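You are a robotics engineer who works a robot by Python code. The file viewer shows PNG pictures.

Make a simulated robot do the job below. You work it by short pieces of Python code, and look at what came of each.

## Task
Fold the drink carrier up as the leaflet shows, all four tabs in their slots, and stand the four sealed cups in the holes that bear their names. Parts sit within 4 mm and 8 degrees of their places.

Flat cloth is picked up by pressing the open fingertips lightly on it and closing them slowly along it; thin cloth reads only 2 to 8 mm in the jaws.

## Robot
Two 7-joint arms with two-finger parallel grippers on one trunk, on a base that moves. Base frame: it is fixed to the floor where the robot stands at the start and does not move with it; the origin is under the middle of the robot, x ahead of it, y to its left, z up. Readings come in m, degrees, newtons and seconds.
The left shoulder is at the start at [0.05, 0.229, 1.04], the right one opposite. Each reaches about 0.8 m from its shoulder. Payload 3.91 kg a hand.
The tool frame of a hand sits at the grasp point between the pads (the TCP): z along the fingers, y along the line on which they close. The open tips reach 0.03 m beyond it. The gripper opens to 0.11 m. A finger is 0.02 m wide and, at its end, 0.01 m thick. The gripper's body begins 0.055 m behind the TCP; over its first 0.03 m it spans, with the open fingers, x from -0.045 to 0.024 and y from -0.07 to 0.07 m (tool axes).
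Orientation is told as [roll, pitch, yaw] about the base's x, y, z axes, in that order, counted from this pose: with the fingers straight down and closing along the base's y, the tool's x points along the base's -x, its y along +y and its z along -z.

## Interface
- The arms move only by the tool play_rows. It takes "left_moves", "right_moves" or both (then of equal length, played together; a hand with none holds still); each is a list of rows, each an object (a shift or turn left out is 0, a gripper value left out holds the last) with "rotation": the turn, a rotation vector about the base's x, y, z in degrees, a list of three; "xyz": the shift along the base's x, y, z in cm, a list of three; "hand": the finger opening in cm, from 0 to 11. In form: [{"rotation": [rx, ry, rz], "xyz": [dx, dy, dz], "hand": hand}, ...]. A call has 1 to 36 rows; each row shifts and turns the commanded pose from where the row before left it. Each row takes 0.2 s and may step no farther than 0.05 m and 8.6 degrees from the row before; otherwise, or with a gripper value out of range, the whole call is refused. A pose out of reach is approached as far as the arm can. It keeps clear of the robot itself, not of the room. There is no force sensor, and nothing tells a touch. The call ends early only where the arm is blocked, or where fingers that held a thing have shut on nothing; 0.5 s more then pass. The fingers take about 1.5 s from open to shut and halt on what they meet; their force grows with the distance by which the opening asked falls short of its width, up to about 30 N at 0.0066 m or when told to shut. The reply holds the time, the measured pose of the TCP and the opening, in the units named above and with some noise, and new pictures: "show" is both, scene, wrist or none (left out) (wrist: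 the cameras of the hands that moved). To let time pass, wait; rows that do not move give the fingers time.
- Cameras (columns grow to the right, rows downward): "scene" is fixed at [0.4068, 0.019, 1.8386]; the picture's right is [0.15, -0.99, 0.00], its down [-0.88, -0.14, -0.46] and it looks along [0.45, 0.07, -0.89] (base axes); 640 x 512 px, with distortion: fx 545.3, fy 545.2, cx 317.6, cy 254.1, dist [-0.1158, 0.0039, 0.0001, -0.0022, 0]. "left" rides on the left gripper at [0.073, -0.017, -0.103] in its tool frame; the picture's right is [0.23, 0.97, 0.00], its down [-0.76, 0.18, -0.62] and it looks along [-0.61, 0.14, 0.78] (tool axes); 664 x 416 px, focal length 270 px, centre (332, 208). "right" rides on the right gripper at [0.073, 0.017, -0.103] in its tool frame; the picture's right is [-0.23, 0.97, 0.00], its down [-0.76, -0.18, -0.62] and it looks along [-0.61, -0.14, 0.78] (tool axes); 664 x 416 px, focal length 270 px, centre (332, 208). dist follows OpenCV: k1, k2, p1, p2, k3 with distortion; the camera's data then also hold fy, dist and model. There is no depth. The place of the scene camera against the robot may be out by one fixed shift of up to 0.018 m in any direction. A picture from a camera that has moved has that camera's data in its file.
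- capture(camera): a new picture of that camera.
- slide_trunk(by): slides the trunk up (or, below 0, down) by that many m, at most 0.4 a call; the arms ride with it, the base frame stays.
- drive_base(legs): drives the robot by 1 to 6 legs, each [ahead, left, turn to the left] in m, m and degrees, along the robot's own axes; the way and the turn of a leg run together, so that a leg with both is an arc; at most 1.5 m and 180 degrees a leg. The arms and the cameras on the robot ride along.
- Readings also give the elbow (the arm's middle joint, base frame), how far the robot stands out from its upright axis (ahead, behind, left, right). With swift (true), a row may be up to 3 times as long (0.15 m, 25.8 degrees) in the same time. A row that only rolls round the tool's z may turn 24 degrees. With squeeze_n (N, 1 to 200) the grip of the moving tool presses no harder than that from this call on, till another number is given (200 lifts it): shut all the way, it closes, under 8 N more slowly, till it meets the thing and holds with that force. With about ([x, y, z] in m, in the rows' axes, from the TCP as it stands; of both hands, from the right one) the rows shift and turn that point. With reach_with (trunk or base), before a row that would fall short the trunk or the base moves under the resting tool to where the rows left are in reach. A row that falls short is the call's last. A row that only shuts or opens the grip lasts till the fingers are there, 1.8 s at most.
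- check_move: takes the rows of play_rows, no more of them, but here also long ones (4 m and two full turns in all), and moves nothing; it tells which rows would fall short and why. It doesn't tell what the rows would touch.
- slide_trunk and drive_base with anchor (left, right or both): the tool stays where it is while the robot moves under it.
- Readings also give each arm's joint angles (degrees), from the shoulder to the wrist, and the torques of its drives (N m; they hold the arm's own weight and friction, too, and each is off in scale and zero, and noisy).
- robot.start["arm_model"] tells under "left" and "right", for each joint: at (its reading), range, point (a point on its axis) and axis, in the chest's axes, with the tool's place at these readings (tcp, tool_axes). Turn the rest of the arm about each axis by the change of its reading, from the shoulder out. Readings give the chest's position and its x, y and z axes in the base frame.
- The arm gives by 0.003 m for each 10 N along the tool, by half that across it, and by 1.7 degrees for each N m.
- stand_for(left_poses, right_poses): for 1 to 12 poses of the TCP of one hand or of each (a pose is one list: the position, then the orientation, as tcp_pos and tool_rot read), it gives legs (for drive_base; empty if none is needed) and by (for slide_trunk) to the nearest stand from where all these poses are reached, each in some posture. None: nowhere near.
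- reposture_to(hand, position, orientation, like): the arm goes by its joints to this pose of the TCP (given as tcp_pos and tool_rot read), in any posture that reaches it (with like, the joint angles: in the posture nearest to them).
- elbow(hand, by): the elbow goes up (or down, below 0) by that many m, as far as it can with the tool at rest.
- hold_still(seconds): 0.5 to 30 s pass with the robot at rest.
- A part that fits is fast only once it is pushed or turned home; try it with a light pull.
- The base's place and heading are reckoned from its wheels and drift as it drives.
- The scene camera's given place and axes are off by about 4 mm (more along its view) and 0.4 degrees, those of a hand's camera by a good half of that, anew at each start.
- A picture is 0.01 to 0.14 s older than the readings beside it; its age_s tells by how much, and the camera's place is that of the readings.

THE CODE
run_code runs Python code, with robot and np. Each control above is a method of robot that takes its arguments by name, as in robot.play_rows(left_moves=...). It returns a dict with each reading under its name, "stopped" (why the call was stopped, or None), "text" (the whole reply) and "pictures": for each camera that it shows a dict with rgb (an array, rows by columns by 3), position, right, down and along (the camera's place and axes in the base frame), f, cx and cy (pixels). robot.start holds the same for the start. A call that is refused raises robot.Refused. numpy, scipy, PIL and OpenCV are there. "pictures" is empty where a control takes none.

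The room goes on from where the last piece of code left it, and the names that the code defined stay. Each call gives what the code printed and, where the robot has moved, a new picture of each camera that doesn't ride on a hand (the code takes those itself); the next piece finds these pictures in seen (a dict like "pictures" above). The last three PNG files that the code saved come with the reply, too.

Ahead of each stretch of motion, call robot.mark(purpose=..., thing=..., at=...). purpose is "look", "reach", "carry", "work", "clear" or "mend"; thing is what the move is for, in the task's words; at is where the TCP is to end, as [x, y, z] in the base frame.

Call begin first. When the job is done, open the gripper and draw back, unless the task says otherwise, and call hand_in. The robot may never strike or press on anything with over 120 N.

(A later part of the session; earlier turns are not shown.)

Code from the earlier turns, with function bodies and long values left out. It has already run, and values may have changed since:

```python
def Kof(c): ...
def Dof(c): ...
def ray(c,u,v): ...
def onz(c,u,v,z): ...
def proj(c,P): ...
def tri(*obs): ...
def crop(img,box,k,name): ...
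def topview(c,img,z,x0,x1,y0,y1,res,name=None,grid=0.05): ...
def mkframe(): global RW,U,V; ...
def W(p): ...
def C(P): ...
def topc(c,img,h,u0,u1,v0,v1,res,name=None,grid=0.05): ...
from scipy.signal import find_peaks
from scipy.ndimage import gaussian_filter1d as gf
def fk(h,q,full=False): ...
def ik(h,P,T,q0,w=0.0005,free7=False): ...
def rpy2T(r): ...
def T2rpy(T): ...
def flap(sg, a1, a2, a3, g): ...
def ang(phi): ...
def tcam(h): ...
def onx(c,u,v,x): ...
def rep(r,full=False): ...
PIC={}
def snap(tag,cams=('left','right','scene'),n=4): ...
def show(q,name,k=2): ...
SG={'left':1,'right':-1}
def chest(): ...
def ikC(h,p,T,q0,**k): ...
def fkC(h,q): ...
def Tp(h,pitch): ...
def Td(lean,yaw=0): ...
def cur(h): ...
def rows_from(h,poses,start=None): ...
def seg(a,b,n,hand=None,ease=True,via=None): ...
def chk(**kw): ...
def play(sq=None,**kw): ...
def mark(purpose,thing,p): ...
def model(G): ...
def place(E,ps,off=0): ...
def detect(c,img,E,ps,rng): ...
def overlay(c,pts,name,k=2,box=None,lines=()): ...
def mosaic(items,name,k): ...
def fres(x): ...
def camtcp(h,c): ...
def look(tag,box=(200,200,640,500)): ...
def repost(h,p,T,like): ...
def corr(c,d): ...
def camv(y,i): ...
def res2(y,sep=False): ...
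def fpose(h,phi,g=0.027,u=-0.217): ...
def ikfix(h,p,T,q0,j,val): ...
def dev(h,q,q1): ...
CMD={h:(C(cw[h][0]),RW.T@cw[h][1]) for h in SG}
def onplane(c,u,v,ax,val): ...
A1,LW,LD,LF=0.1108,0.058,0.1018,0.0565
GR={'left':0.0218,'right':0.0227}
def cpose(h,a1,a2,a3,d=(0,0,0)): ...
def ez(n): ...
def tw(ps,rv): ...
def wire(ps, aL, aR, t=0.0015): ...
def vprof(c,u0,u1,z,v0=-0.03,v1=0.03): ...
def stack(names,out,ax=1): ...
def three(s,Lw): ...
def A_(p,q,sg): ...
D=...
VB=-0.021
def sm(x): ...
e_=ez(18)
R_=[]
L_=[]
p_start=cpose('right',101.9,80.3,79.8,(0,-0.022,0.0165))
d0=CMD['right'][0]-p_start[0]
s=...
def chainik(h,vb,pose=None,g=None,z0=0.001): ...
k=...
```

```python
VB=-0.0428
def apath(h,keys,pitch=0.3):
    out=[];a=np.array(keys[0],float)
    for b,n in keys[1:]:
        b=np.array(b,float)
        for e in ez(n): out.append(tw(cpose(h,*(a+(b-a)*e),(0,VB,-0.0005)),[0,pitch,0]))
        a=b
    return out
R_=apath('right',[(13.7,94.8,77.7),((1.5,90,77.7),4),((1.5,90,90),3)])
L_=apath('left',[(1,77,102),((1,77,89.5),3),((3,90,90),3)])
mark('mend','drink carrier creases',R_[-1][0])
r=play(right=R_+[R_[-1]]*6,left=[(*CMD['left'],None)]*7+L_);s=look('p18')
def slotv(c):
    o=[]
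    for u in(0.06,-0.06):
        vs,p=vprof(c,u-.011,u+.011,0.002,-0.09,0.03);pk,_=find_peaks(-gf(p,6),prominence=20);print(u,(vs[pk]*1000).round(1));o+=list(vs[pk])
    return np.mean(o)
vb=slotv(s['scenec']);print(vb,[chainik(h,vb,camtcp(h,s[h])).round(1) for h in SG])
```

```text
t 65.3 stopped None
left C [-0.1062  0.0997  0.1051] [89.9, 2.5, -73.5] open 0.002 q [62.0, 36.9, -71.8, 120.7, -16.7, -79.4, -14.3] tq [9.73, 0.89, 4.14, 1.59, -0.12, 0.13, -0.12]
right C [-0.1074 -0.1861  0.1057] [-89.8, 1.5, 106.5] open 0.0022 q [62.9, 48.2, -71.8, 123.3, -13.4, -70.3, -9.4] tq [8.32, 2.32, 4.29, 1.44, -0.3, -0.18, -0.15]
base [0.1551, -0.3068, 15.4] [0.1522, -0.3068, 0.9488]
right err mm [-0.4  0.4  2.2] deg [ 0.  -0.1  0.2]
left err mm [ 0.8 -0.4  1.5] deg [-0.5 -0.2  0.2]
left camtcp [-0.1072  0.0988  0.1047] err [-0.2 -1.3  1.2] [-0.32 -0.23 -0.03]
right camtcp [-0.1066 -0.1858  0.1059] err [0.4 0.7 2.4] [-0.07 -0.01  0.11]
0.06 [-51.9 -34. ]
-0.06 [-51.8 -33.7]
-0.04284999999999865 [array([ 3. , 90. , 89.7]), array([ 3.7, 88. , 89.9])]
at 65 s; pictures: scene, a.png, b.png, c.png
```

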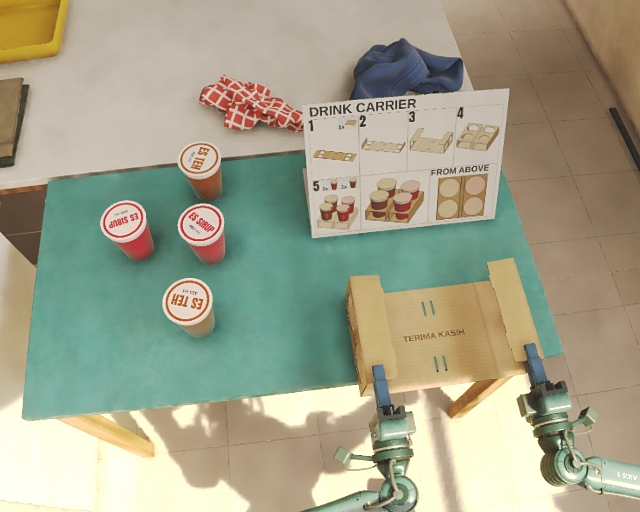

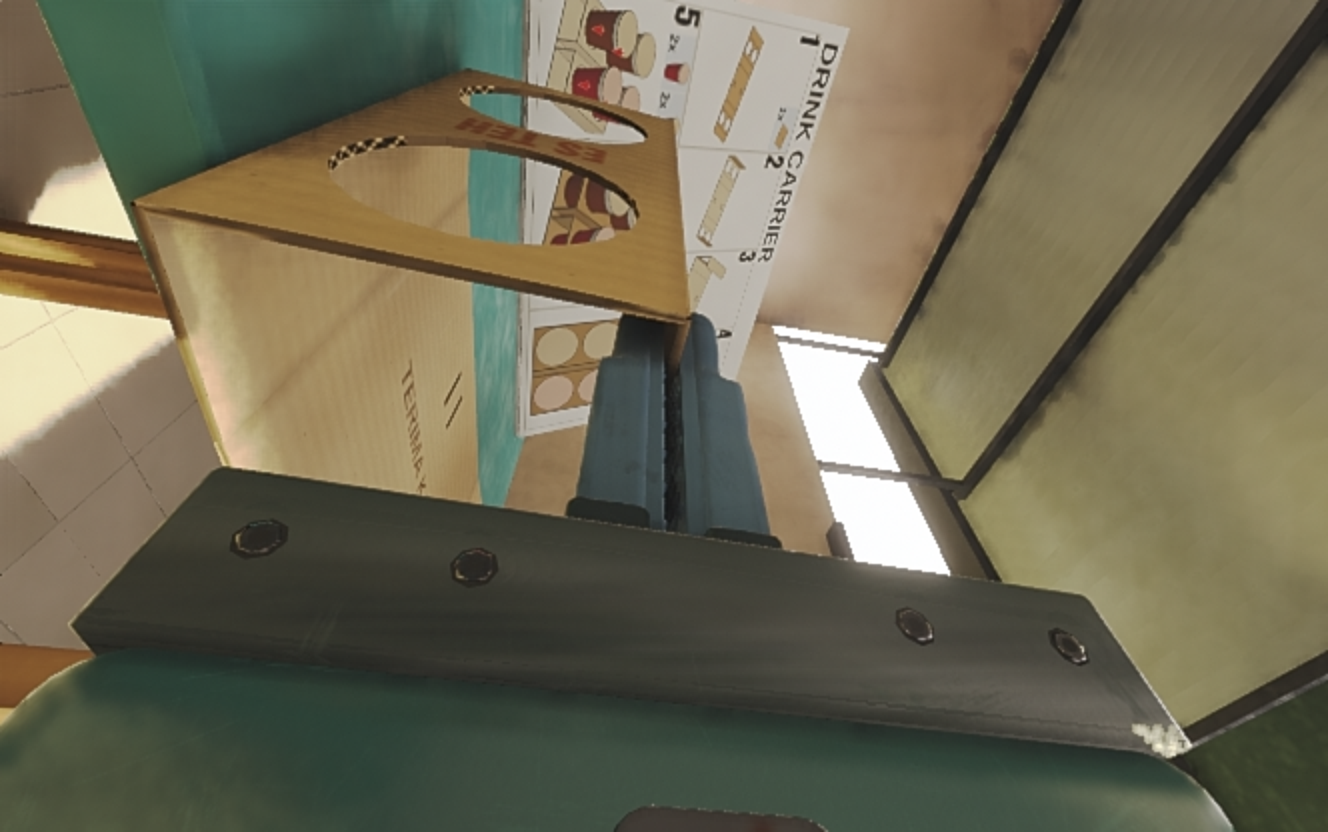

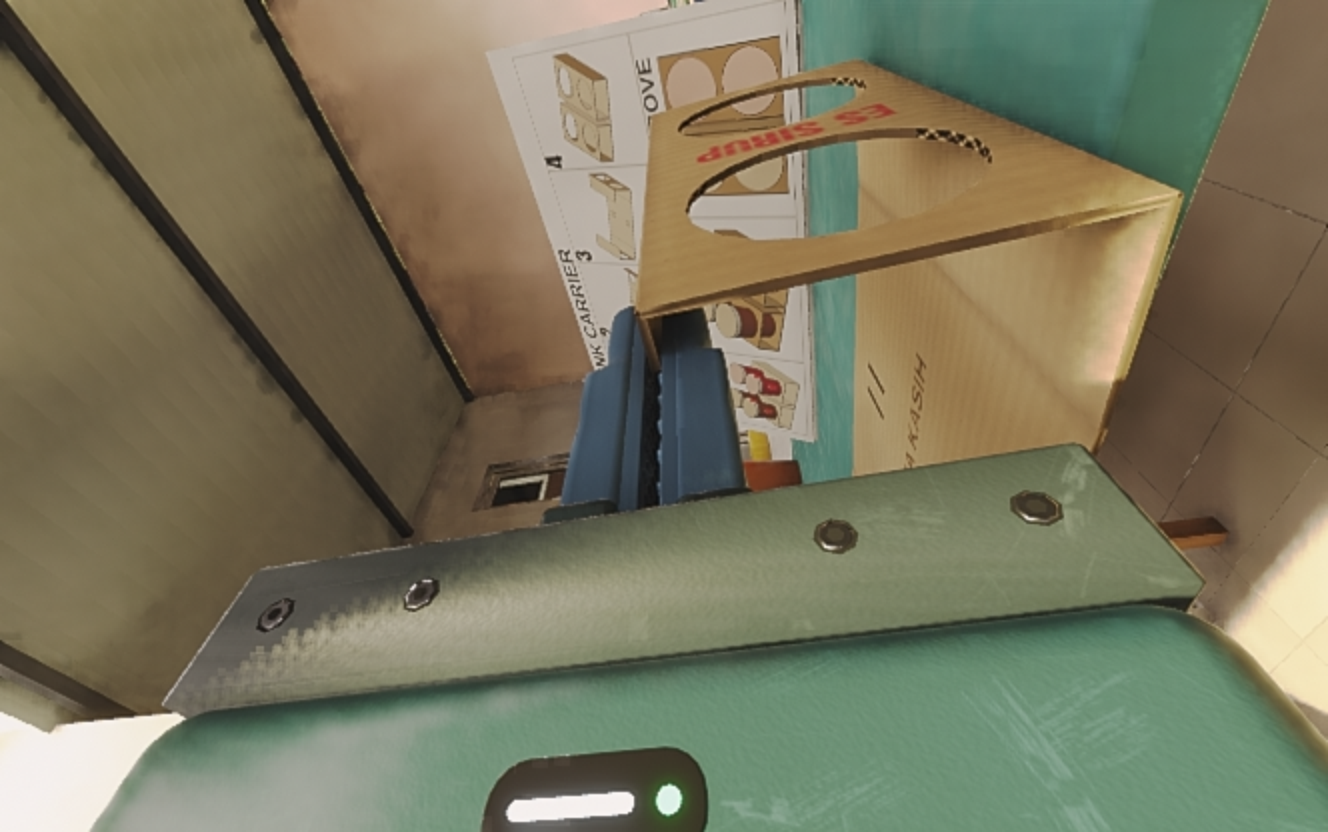

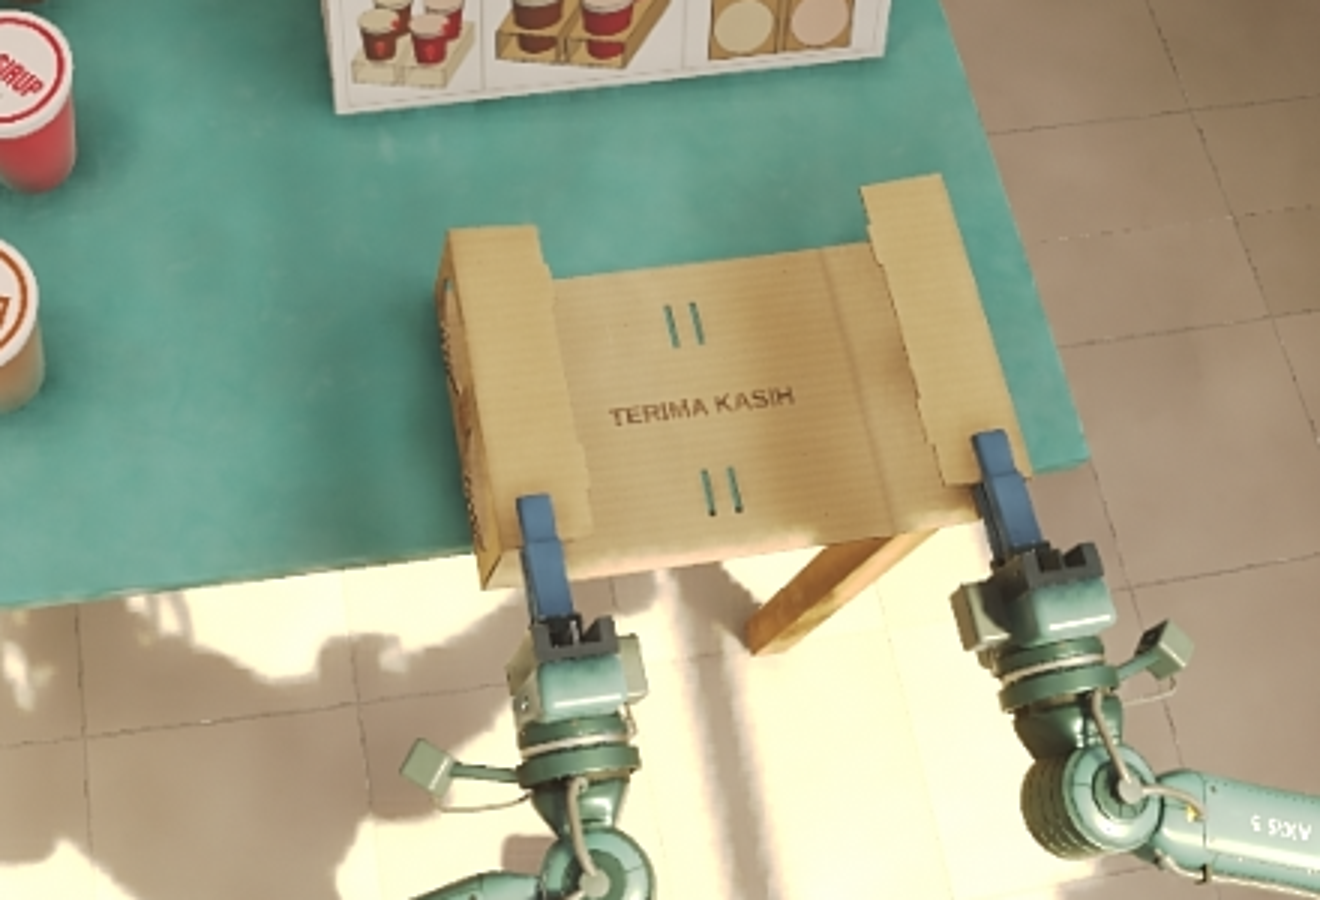

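```python
L_=apath('left',[(3,90,90),((81,90,90),14)])
k=chk(left=L_+[cpose('left',90,90,90,(0,VB,0))])
if 'every row' in k['text']:
    mark('work','drink carrier left wall and tabs',L_[-1][0])
    r=play(left=L_);s=look('p19');slotv(s['scenec'])
    aL,aR=[chainik(h,VB,camtcp(h,s[h])) for h in SG];print(aL,aR)
    Lw=wire(np.array([-0.001,VB,0.001,0,0,0]),aL,aR)
    overlay(s['leftc'],[],'a.png',4,(50,20,410,260),Lw);overlay(s['rightc'],[],'b.png',10,(360,150,480,250),Lw);overlay(s['scenec'],[],'c.png',6,(310,240,550,420),Lw)
```

```text
every row is in reach
t 68.5 stopped None
left C [-0.1072 -0.0258  0.0529] [91.9, 80.9, -72.0] open 0.002 q [79.3, 13.9, -100.5, 103.2, -13.2, -92.1, -70.7] tq [11.44, 0.0, 5.72, 1.29, -0.57, -0.42, -0.11]
right C [-0.1076 -0.1852  0.1051] [-89.8, 1.5, 106.2] open 0.0022 q [62.7, 48.1, -71.9, 123.2, -13.7, -70.7, -9.3] tq [9.01, 2.37, 4.55, 1.24, -0.22, 0.04, -0.13]
base [0.1551, -0.3068, 15.4] [0.1536, -0.3063, 0.9502]
left err mm [-0.2 -0.1  1.2] deg [-0.1 -0.6 -0.2]
left camtcp [-0.107  -0.0267  0.0521] err [-0.  -1.   0.4] [-0.15 -0.56 -0.1 ]
right camtcp [-0.1059 -0.1865  0.1034] err [ 1.1  0.  -0.1] [-0.12 -0.04 -0.01]
0.06 [-51.9]
-0.06 [-50.7]
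[80.6309 90.6854 89.5344] [ 1.2918 90.0589 90.269 ]
at 69 s; pictures: scene, a.png, b.png, c.png
```

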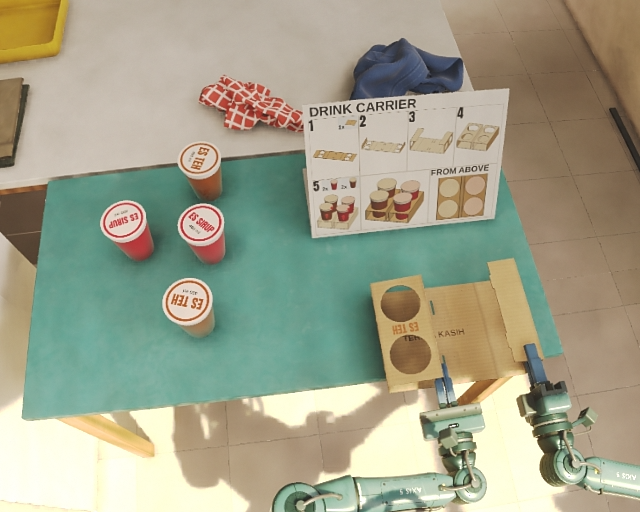

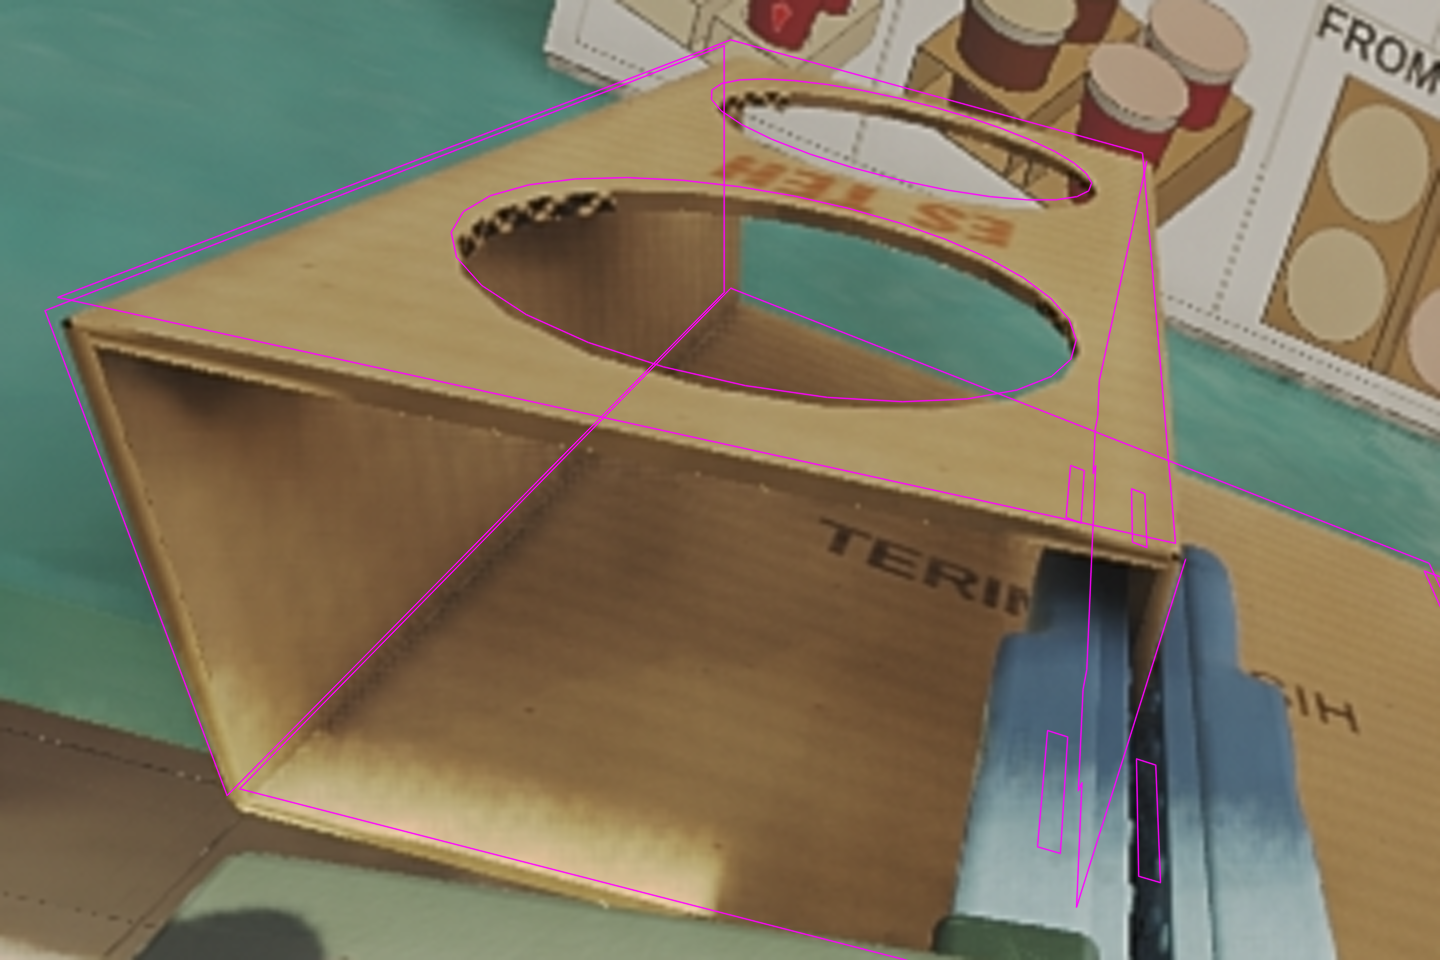

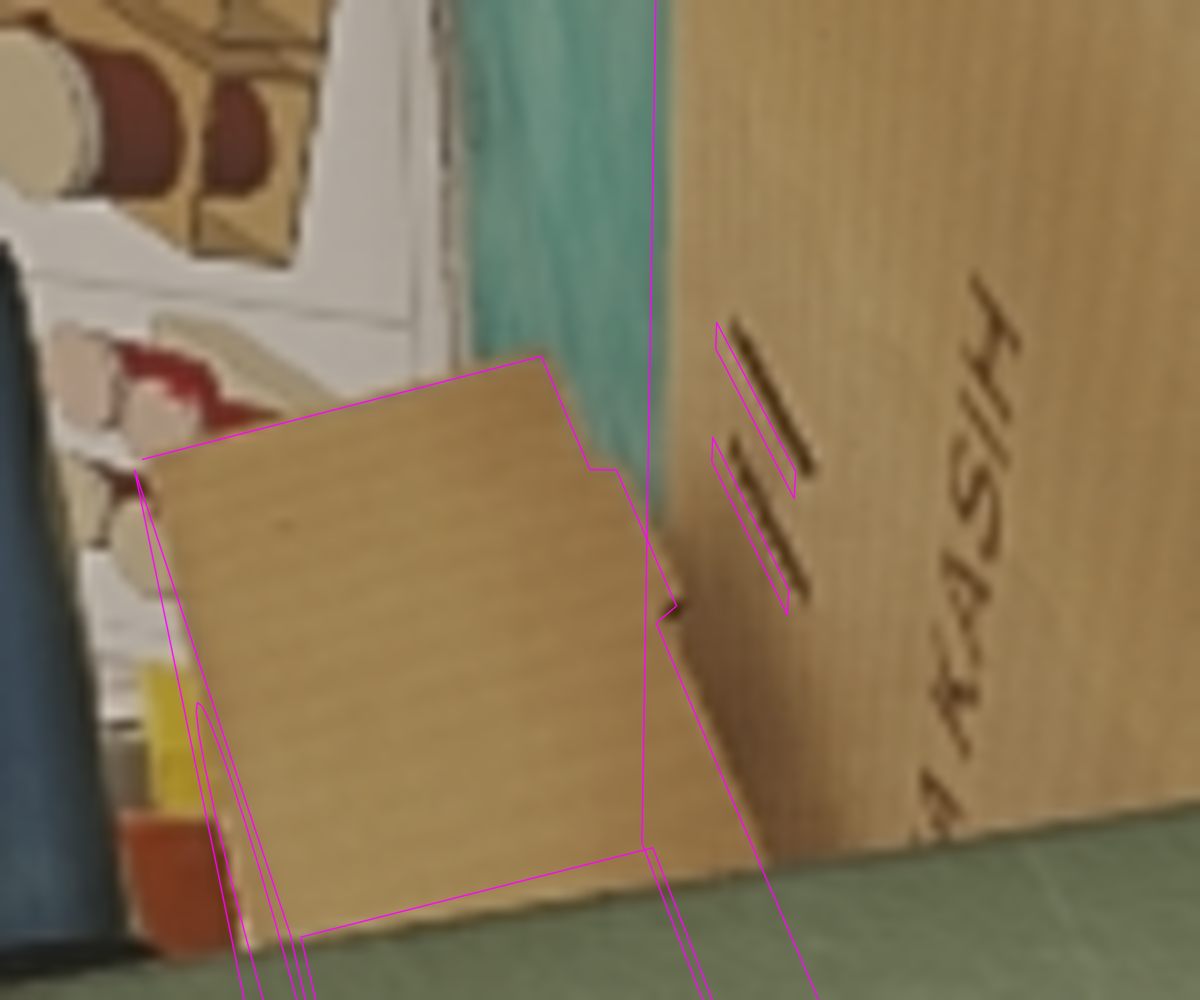

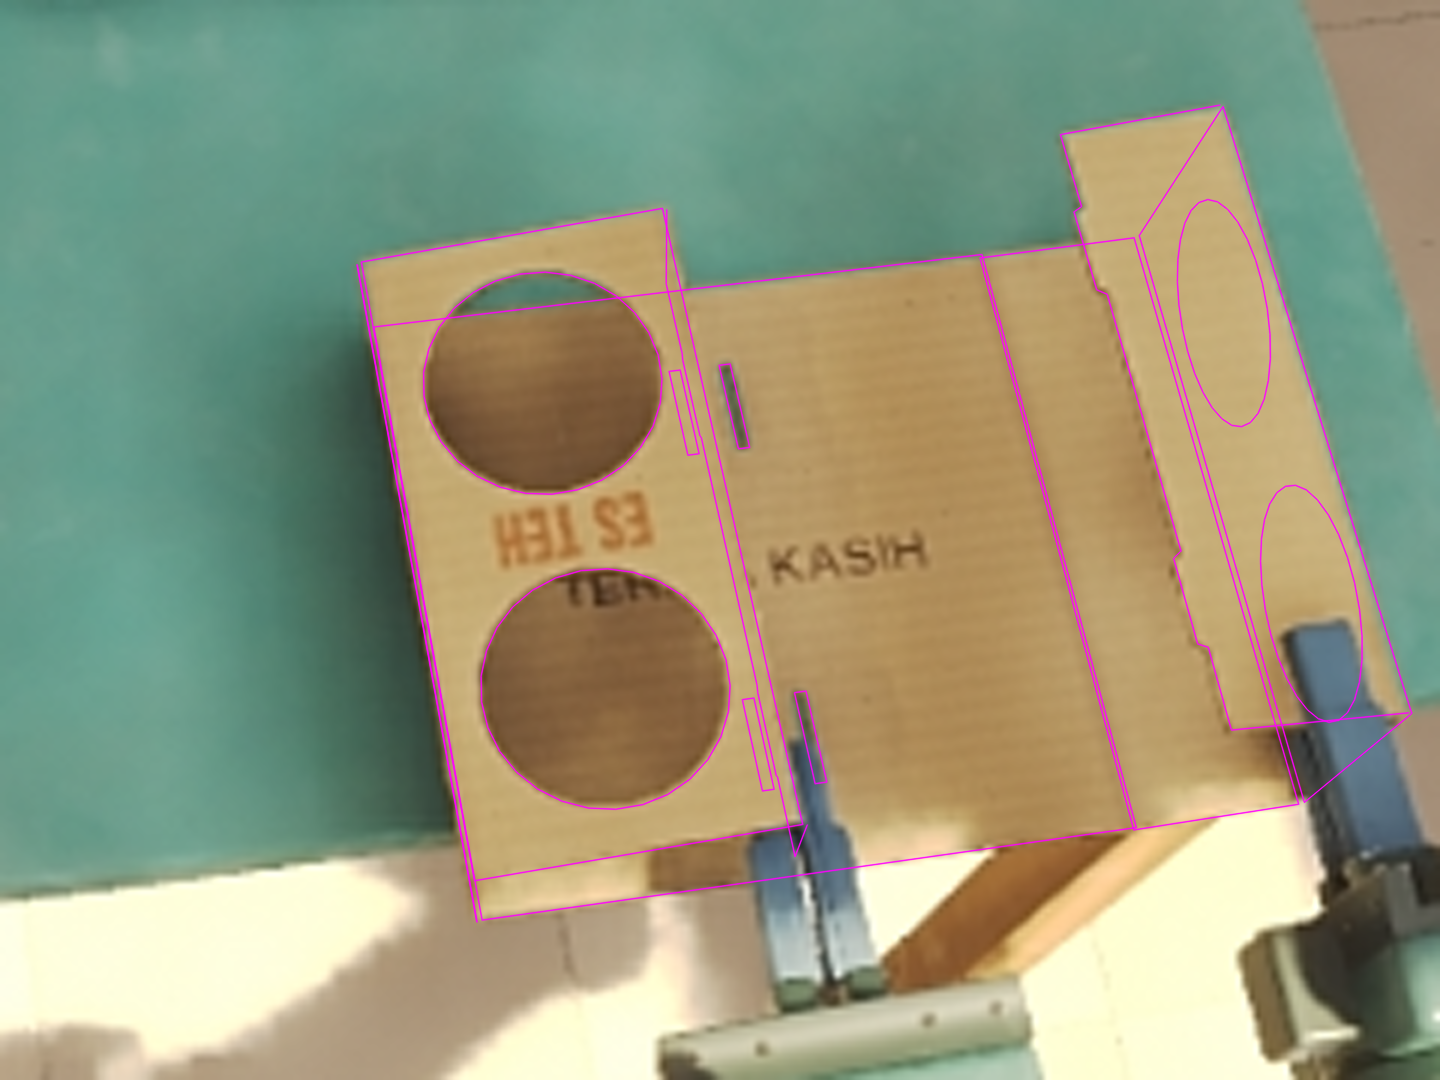

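```python
L_=apath('left',[(81,90,90),((88,90,90),3)],0.5)
mark('work','drink carrier left tabs',L_[-1][0])
r=play(left=L_);s=look('p20');slotv(s['scenec'])
def leftview(s,vb):
    aL,aR=[chainik(h,vb,camtcp(h,s[h])) for h in SG];print(aL,aR)
    Lw=wire(np.array([-0.001,vb,0.001,0,0,0]),aL,aR)
    overlay(s['leftc'],[],'a.png',4,(50,20,410,260),Lw);crop(s['right']['rgb']*1.3,(360,150,480,250),10,'b.png');overlay(s['scenec'],[],'c.png',6,(310,240,550,420),Lw)
leftview(s,VB)
```

```text
t 69.7 stopped None
left C [-0.1066 -0.031   0.0402] [97.9, 87.8, -66.1] open 0.002 q [79.8, 12.3, -103.2, 101.5, -12.8, -92.4, -75.2] tq [11.35, 0.41, 4.98, 1.07, -0.43, -0.47, -0.1]
right C [-0.1079 -0.185   0.1051] [-89.8, 1.5, 106.4] open 0.0022 q [62.7, 48.1, -71.9, 123.3, -13.7, -70.6, -9.3] tq [9.05, 1.96, 4.6, 0.96, -0.32, -0.17, -0.14]
base [0.1551, -0.3068, 15.4] [0.1536, -0.3063, 0.9502]
left err mm [0.4 0.3 0.4] deg [-0.2 -0.8 -0.3]
left camtcp [-0.1076 -0.033   0.0395] err [-0.6 -1.8 -0.2] [-0.04 -0.79 -0.17]
right camtcp [-0.1061 -0.1863  0.1033] err [ 0.9  0.2 -0.2] [-0.11 -0.03  0.05]
0.06 [-51.7 -25.2]
-0.06 [-51.1 -17.4]
[88.5064 90.1694 89.2869] [ 1.1919 90.2519 90.1626]
at 70 s; pictures: scene, a.png, b.png, c.png
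```

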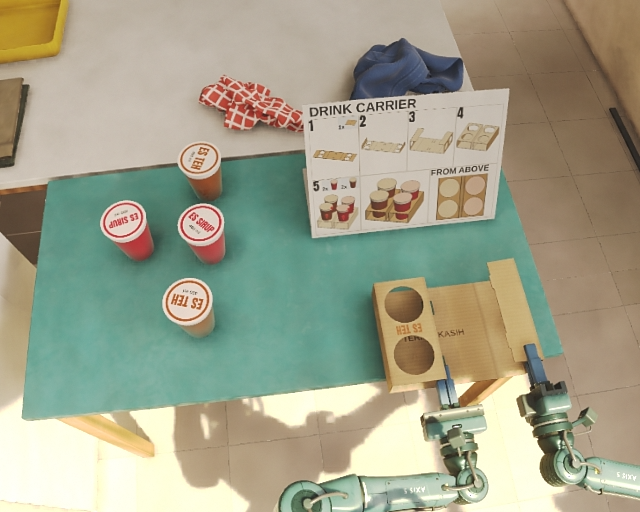

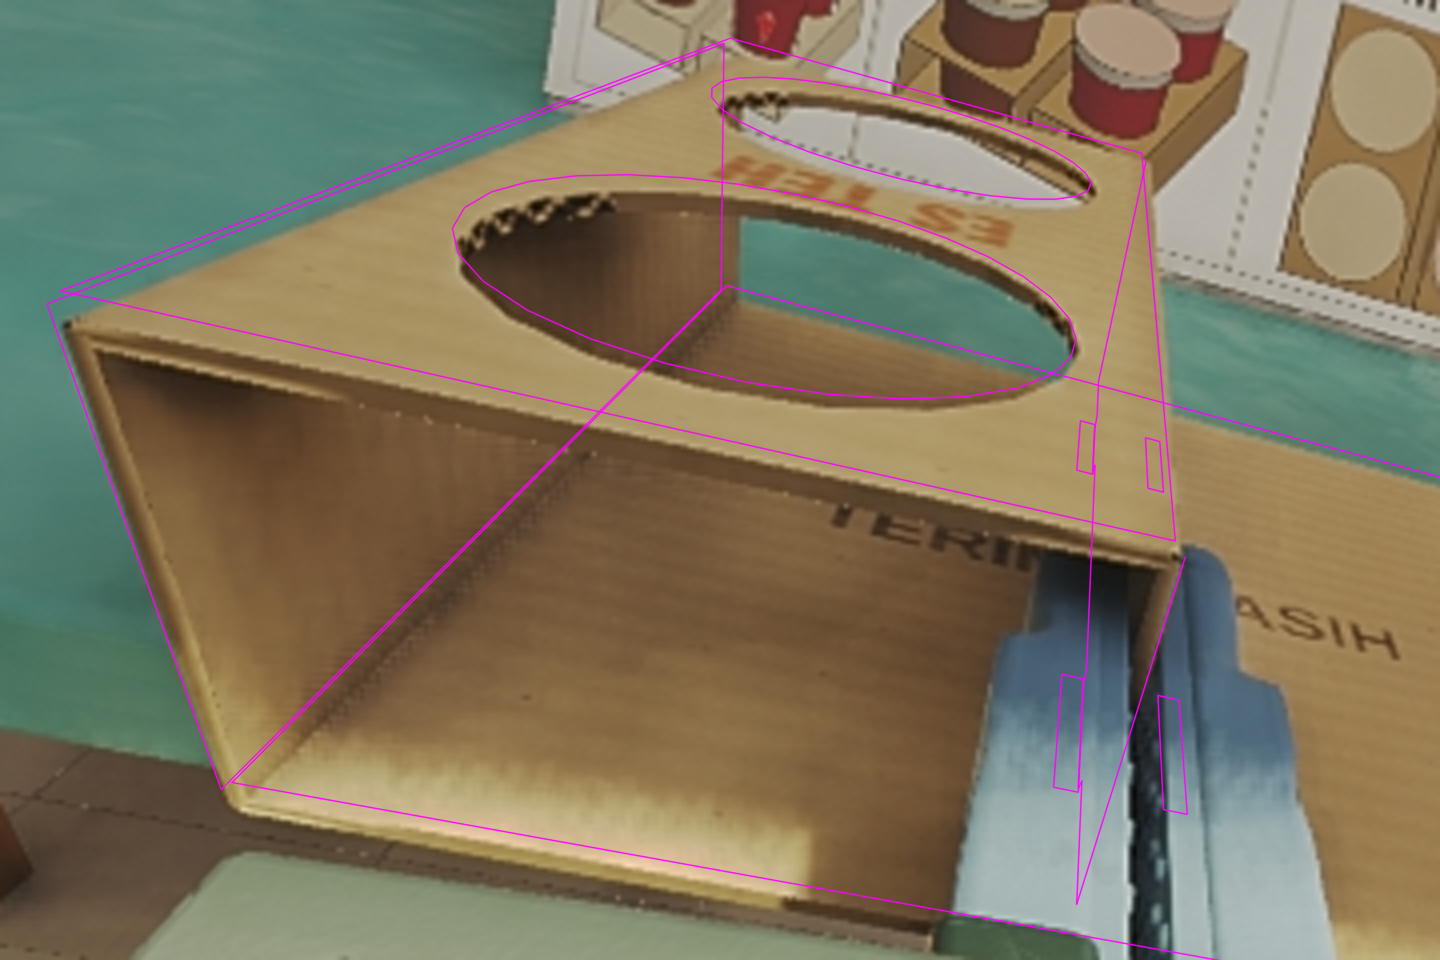

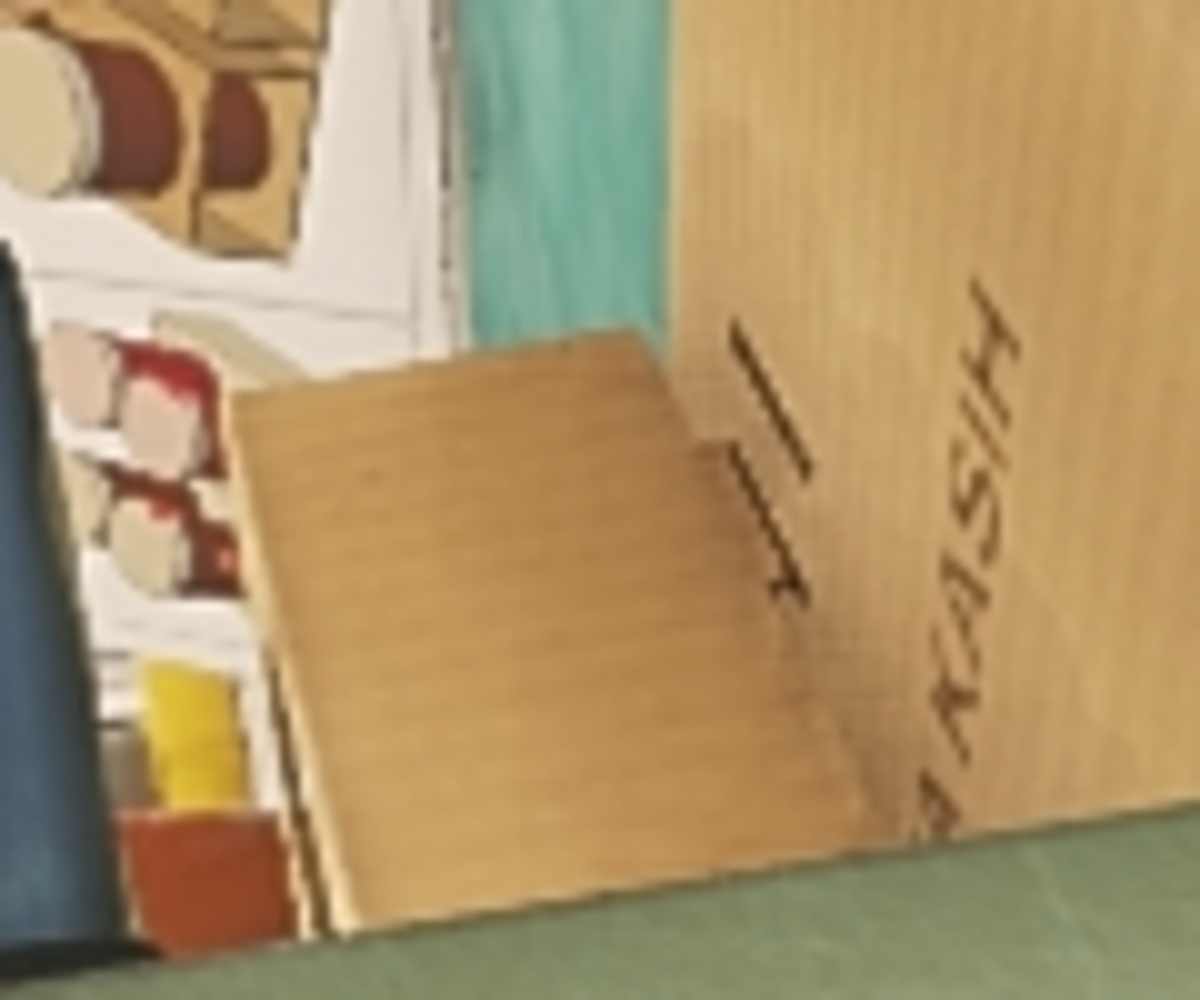

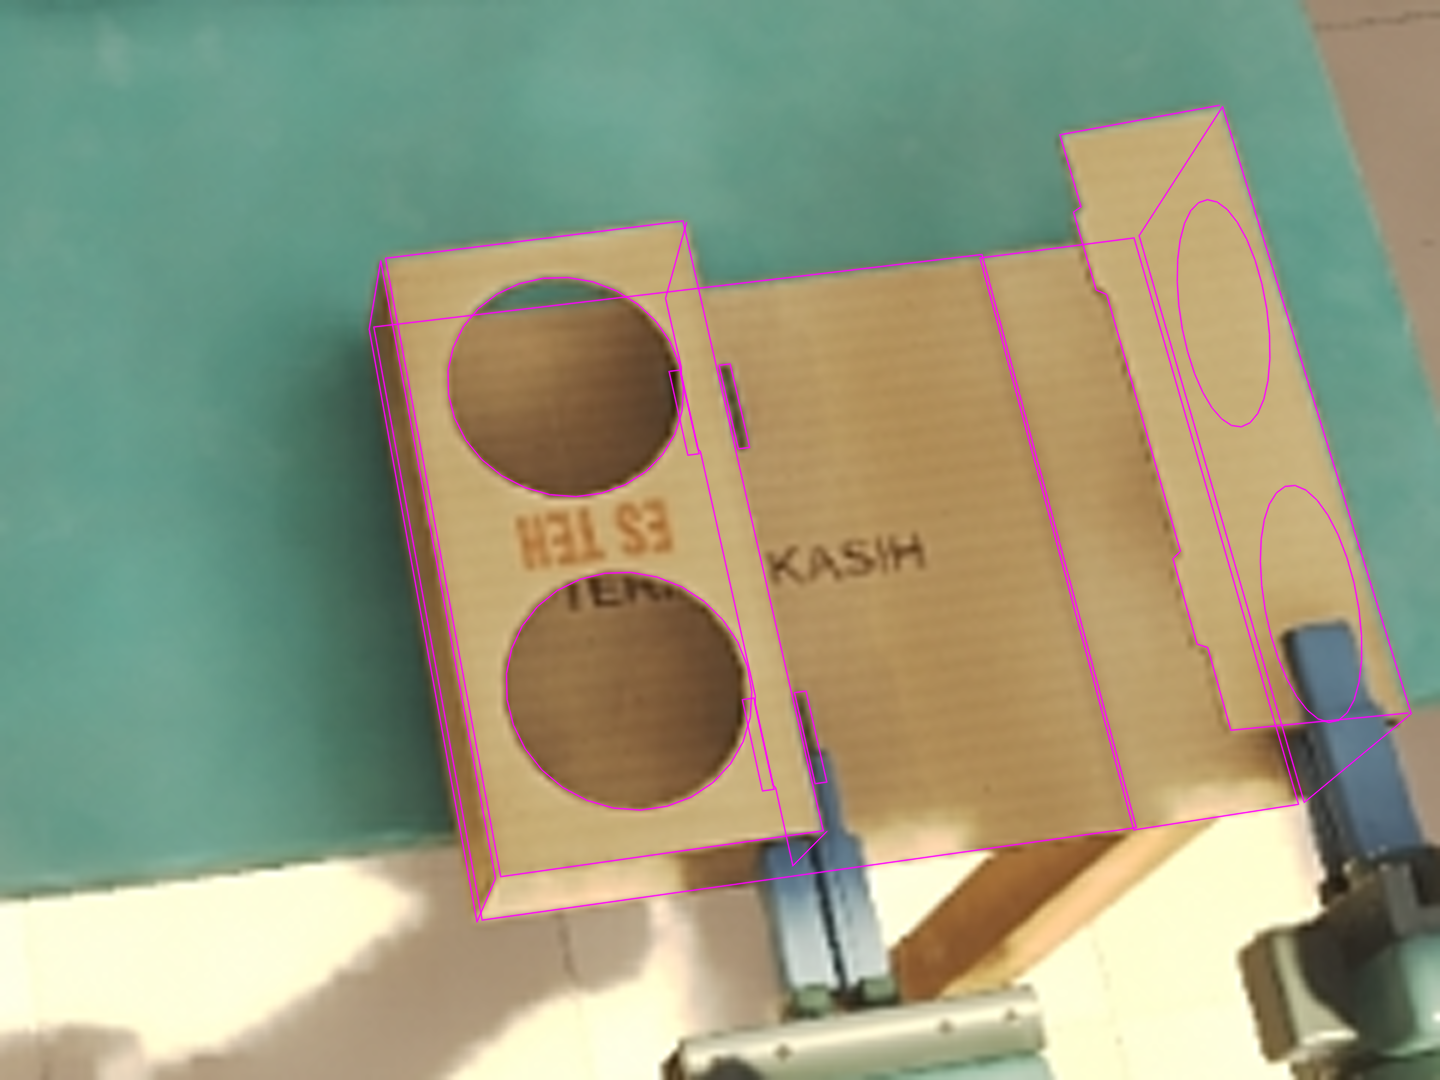

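```python
L_=[tw(cpose('left',a,90,90,(0,VB+0.0003,dz)),[0,pt,0]) for a,dz,pt in((89,-0.0005,0.8),(90,-0.0005,1.1),(90,-0.002,1.5))]
mark('work','drink carrier left tabs',L_[-1][0])
r=play(left=L_);s=look('p21');slotv(s['scenec']);leftview(s,VB)
```

```text
t 70.6 stopped None
left C [-0.1066 -0.0334  0.0361] [9.0, 89.9, -155.0] open 0.002 q [80.0, 12.2, -103.7, 101.3, -12.3, -92.1, -76.6] tq [11.55, 0.74, 5.09, 0.76, 0.25, -0.4, -0.03]
right C [-0.108  -0.1851  0.105 ] [-89.8, 1.5, 106.1] open 0.0022 q [62.7, 48.0, -71.9, 123.2, -13.8, -70.8, -9.3] tq [8.95, 2.04, 4.7, 1.36, -0.32, 0.15, -0.21]
base [0.1551, -0.3069, 15.4] [0.1533, -0.3064, 0.9502]
left err mm [ 0.4 -1.1  1.4] deg [-0.  -1.4 -0.3]
left camtcp [-0.107  -0.0334  0.0363] err [-0.  -1.1  1.6] [ 0.06 -1.32 -0.33]
right camtcp [-0.1065 -0.1859  0.1053] err [0.5 0.6 1.8] [-0.   -0.11 -0.13]
0.06 [-52.1 -26.3]
-0.06 [-51.  -17.9]
[89.6168 90.8669 89.582 ] [ 3.1168 88.5395 89.8456]
at 71 s; pictures: scene, a.png, b.png, c.png
```

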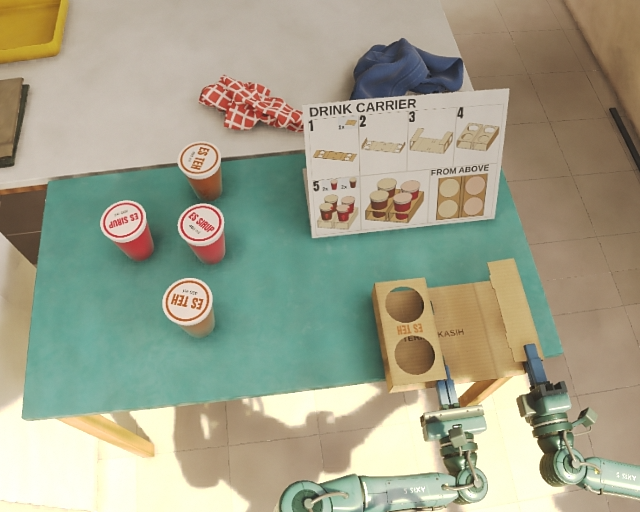

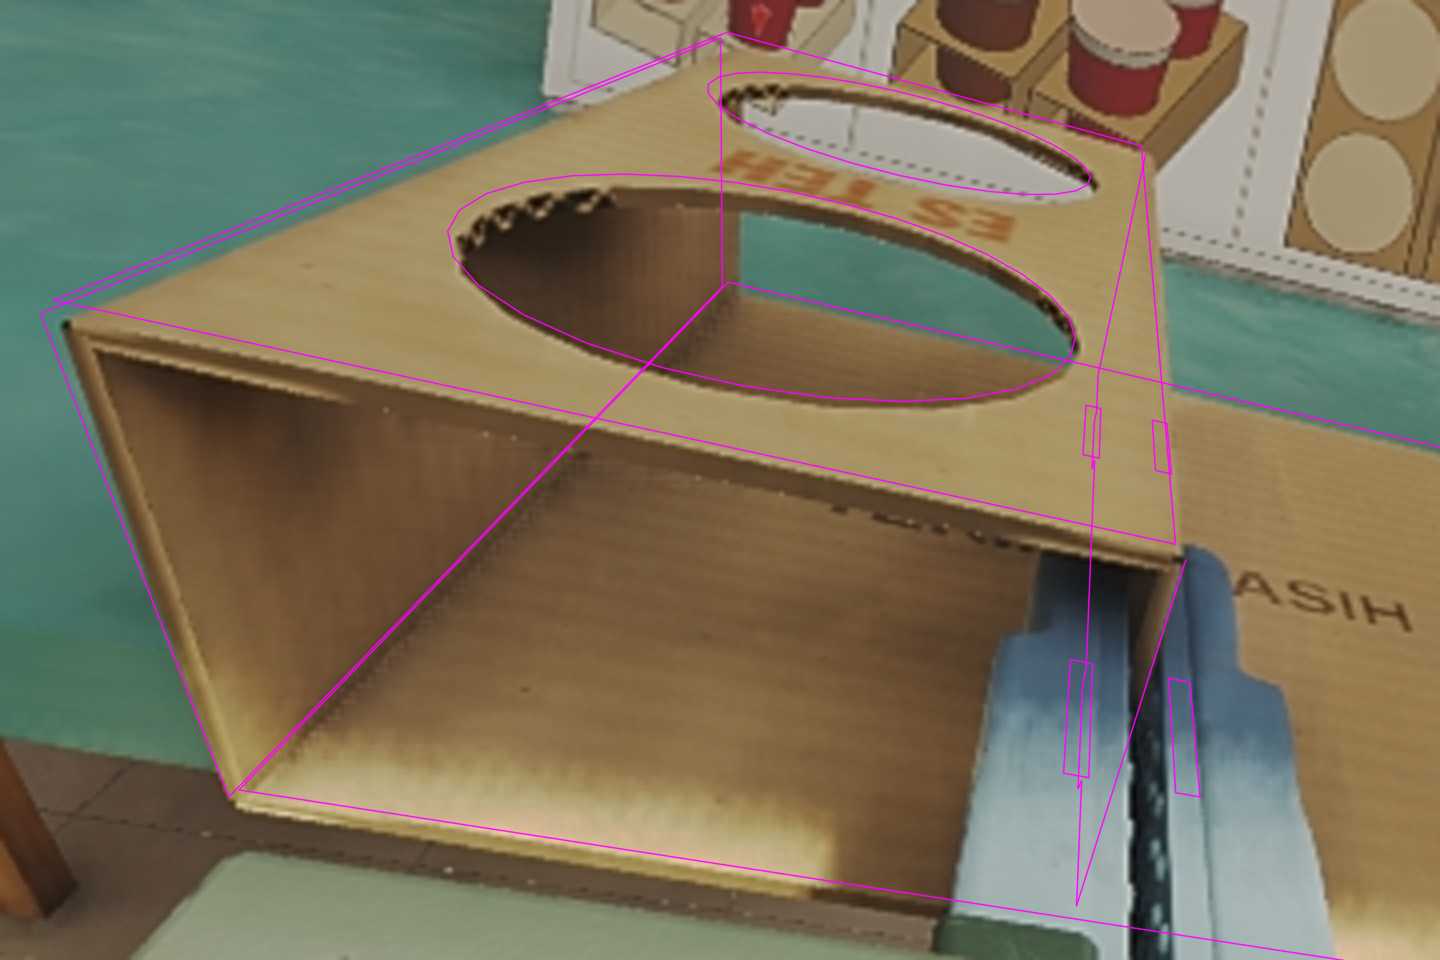

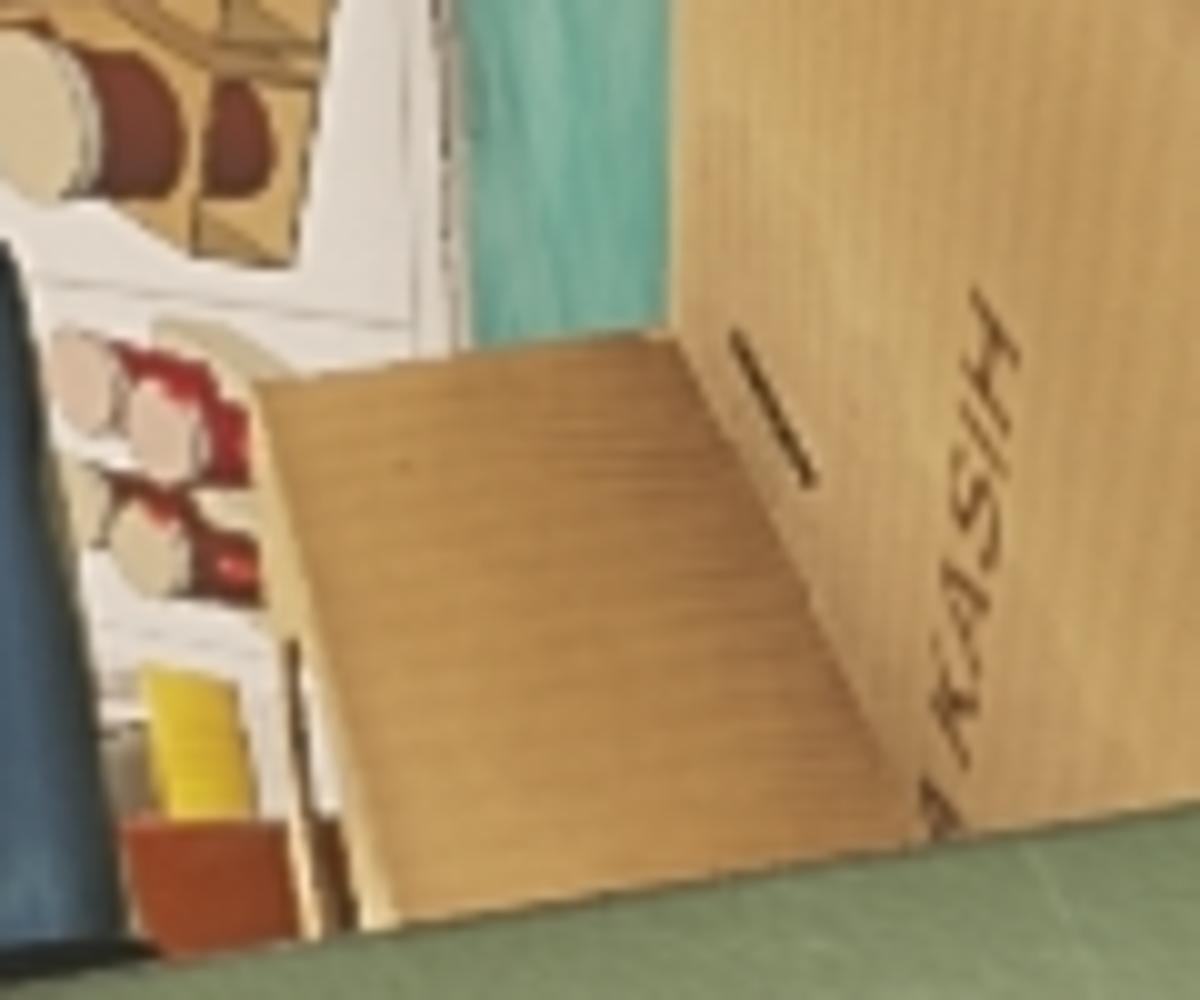

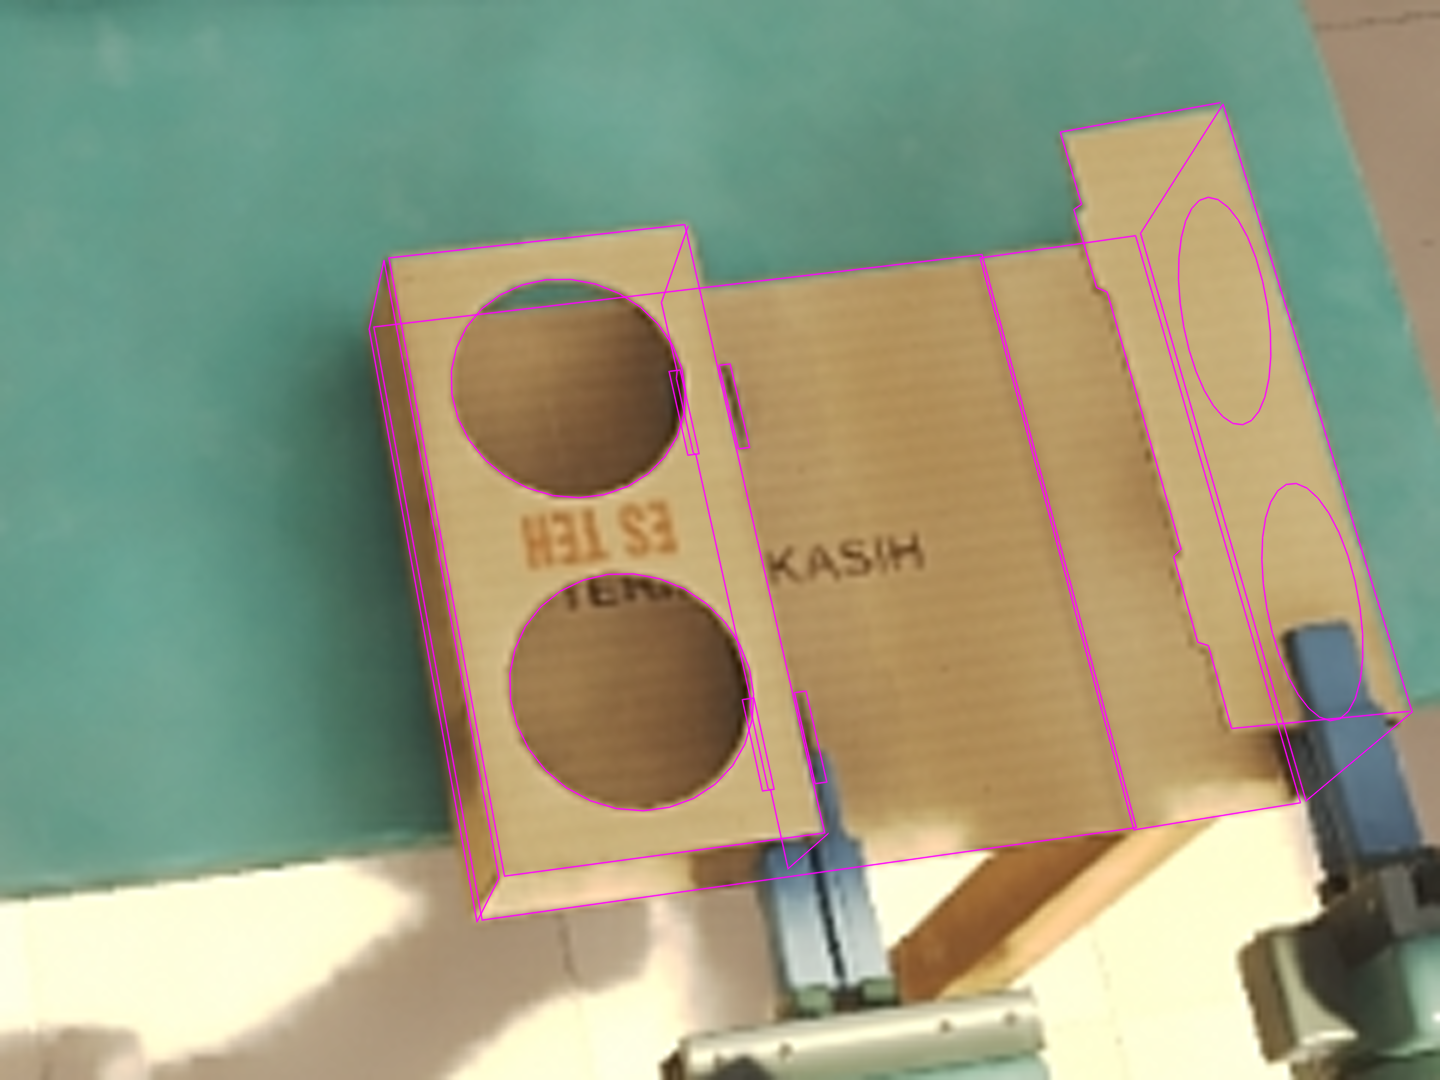

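```python
L_=[tw(cpose('left',a,90,90,(0,VB+0.0003,dz)),[0,pt,0]) for a,dz,pt in((89.5,-0.0005,0.9),(88.2,-0.0005,0.6),(86.5,-0.0005,0.6))]
mark('work','drink carrier left tabs',L_[-1][0])
r=play(left=L_);s=look('p22');slotv(s['scenec']);leftview(s,VB)
```

```text
t 71.5 stopped None
left C [-0.1077 -0.0308  0.042 ] [84.1, 86.4, -80.0] open 0.002 q [80.3, 12.7, -103.0, 102.1, -11.8, -92.2, -73.9] tq [11.7, 0.36, 5.55, 0.73, -0.59, -0.61, -0.04]
right C [-0.1078 -0.185   0.1049] [-89.8, 1.5, 106.2] open 0.0022 q [62.7, 48.1, -72.0, 123.2, -13.8, -70.6, -9.3] tq [8.79, 2.57, 4.69, 1.23, -0.28, 0.0, -0.16]
base [0.1551, -0.3068, 15.4] [0.1536, -0.3063, 0.9503]
left err mm [-0.7 -0.9 -0.4] deg [-0.1 -0.2 -0.4]
left camtcp [-0.1063 -0.0312  0.0431] err [ 0.7 -1.3  0.8] [ 0.06 -0.26 -0.32]
right camtcp [-0.1078 -0.1847  0.104 ] err [-0.8  1.8  0.5] [-0.08 -0.08  0.06]
0.06 [-49.8 -21.5]
-0.06 [-49.3 -11.3]
[86.2908 90.3361 89.9399] [ 1.8464 90.505  89.2286]
at 72 s; pictures: scene, a.png, b.png, c.png
```

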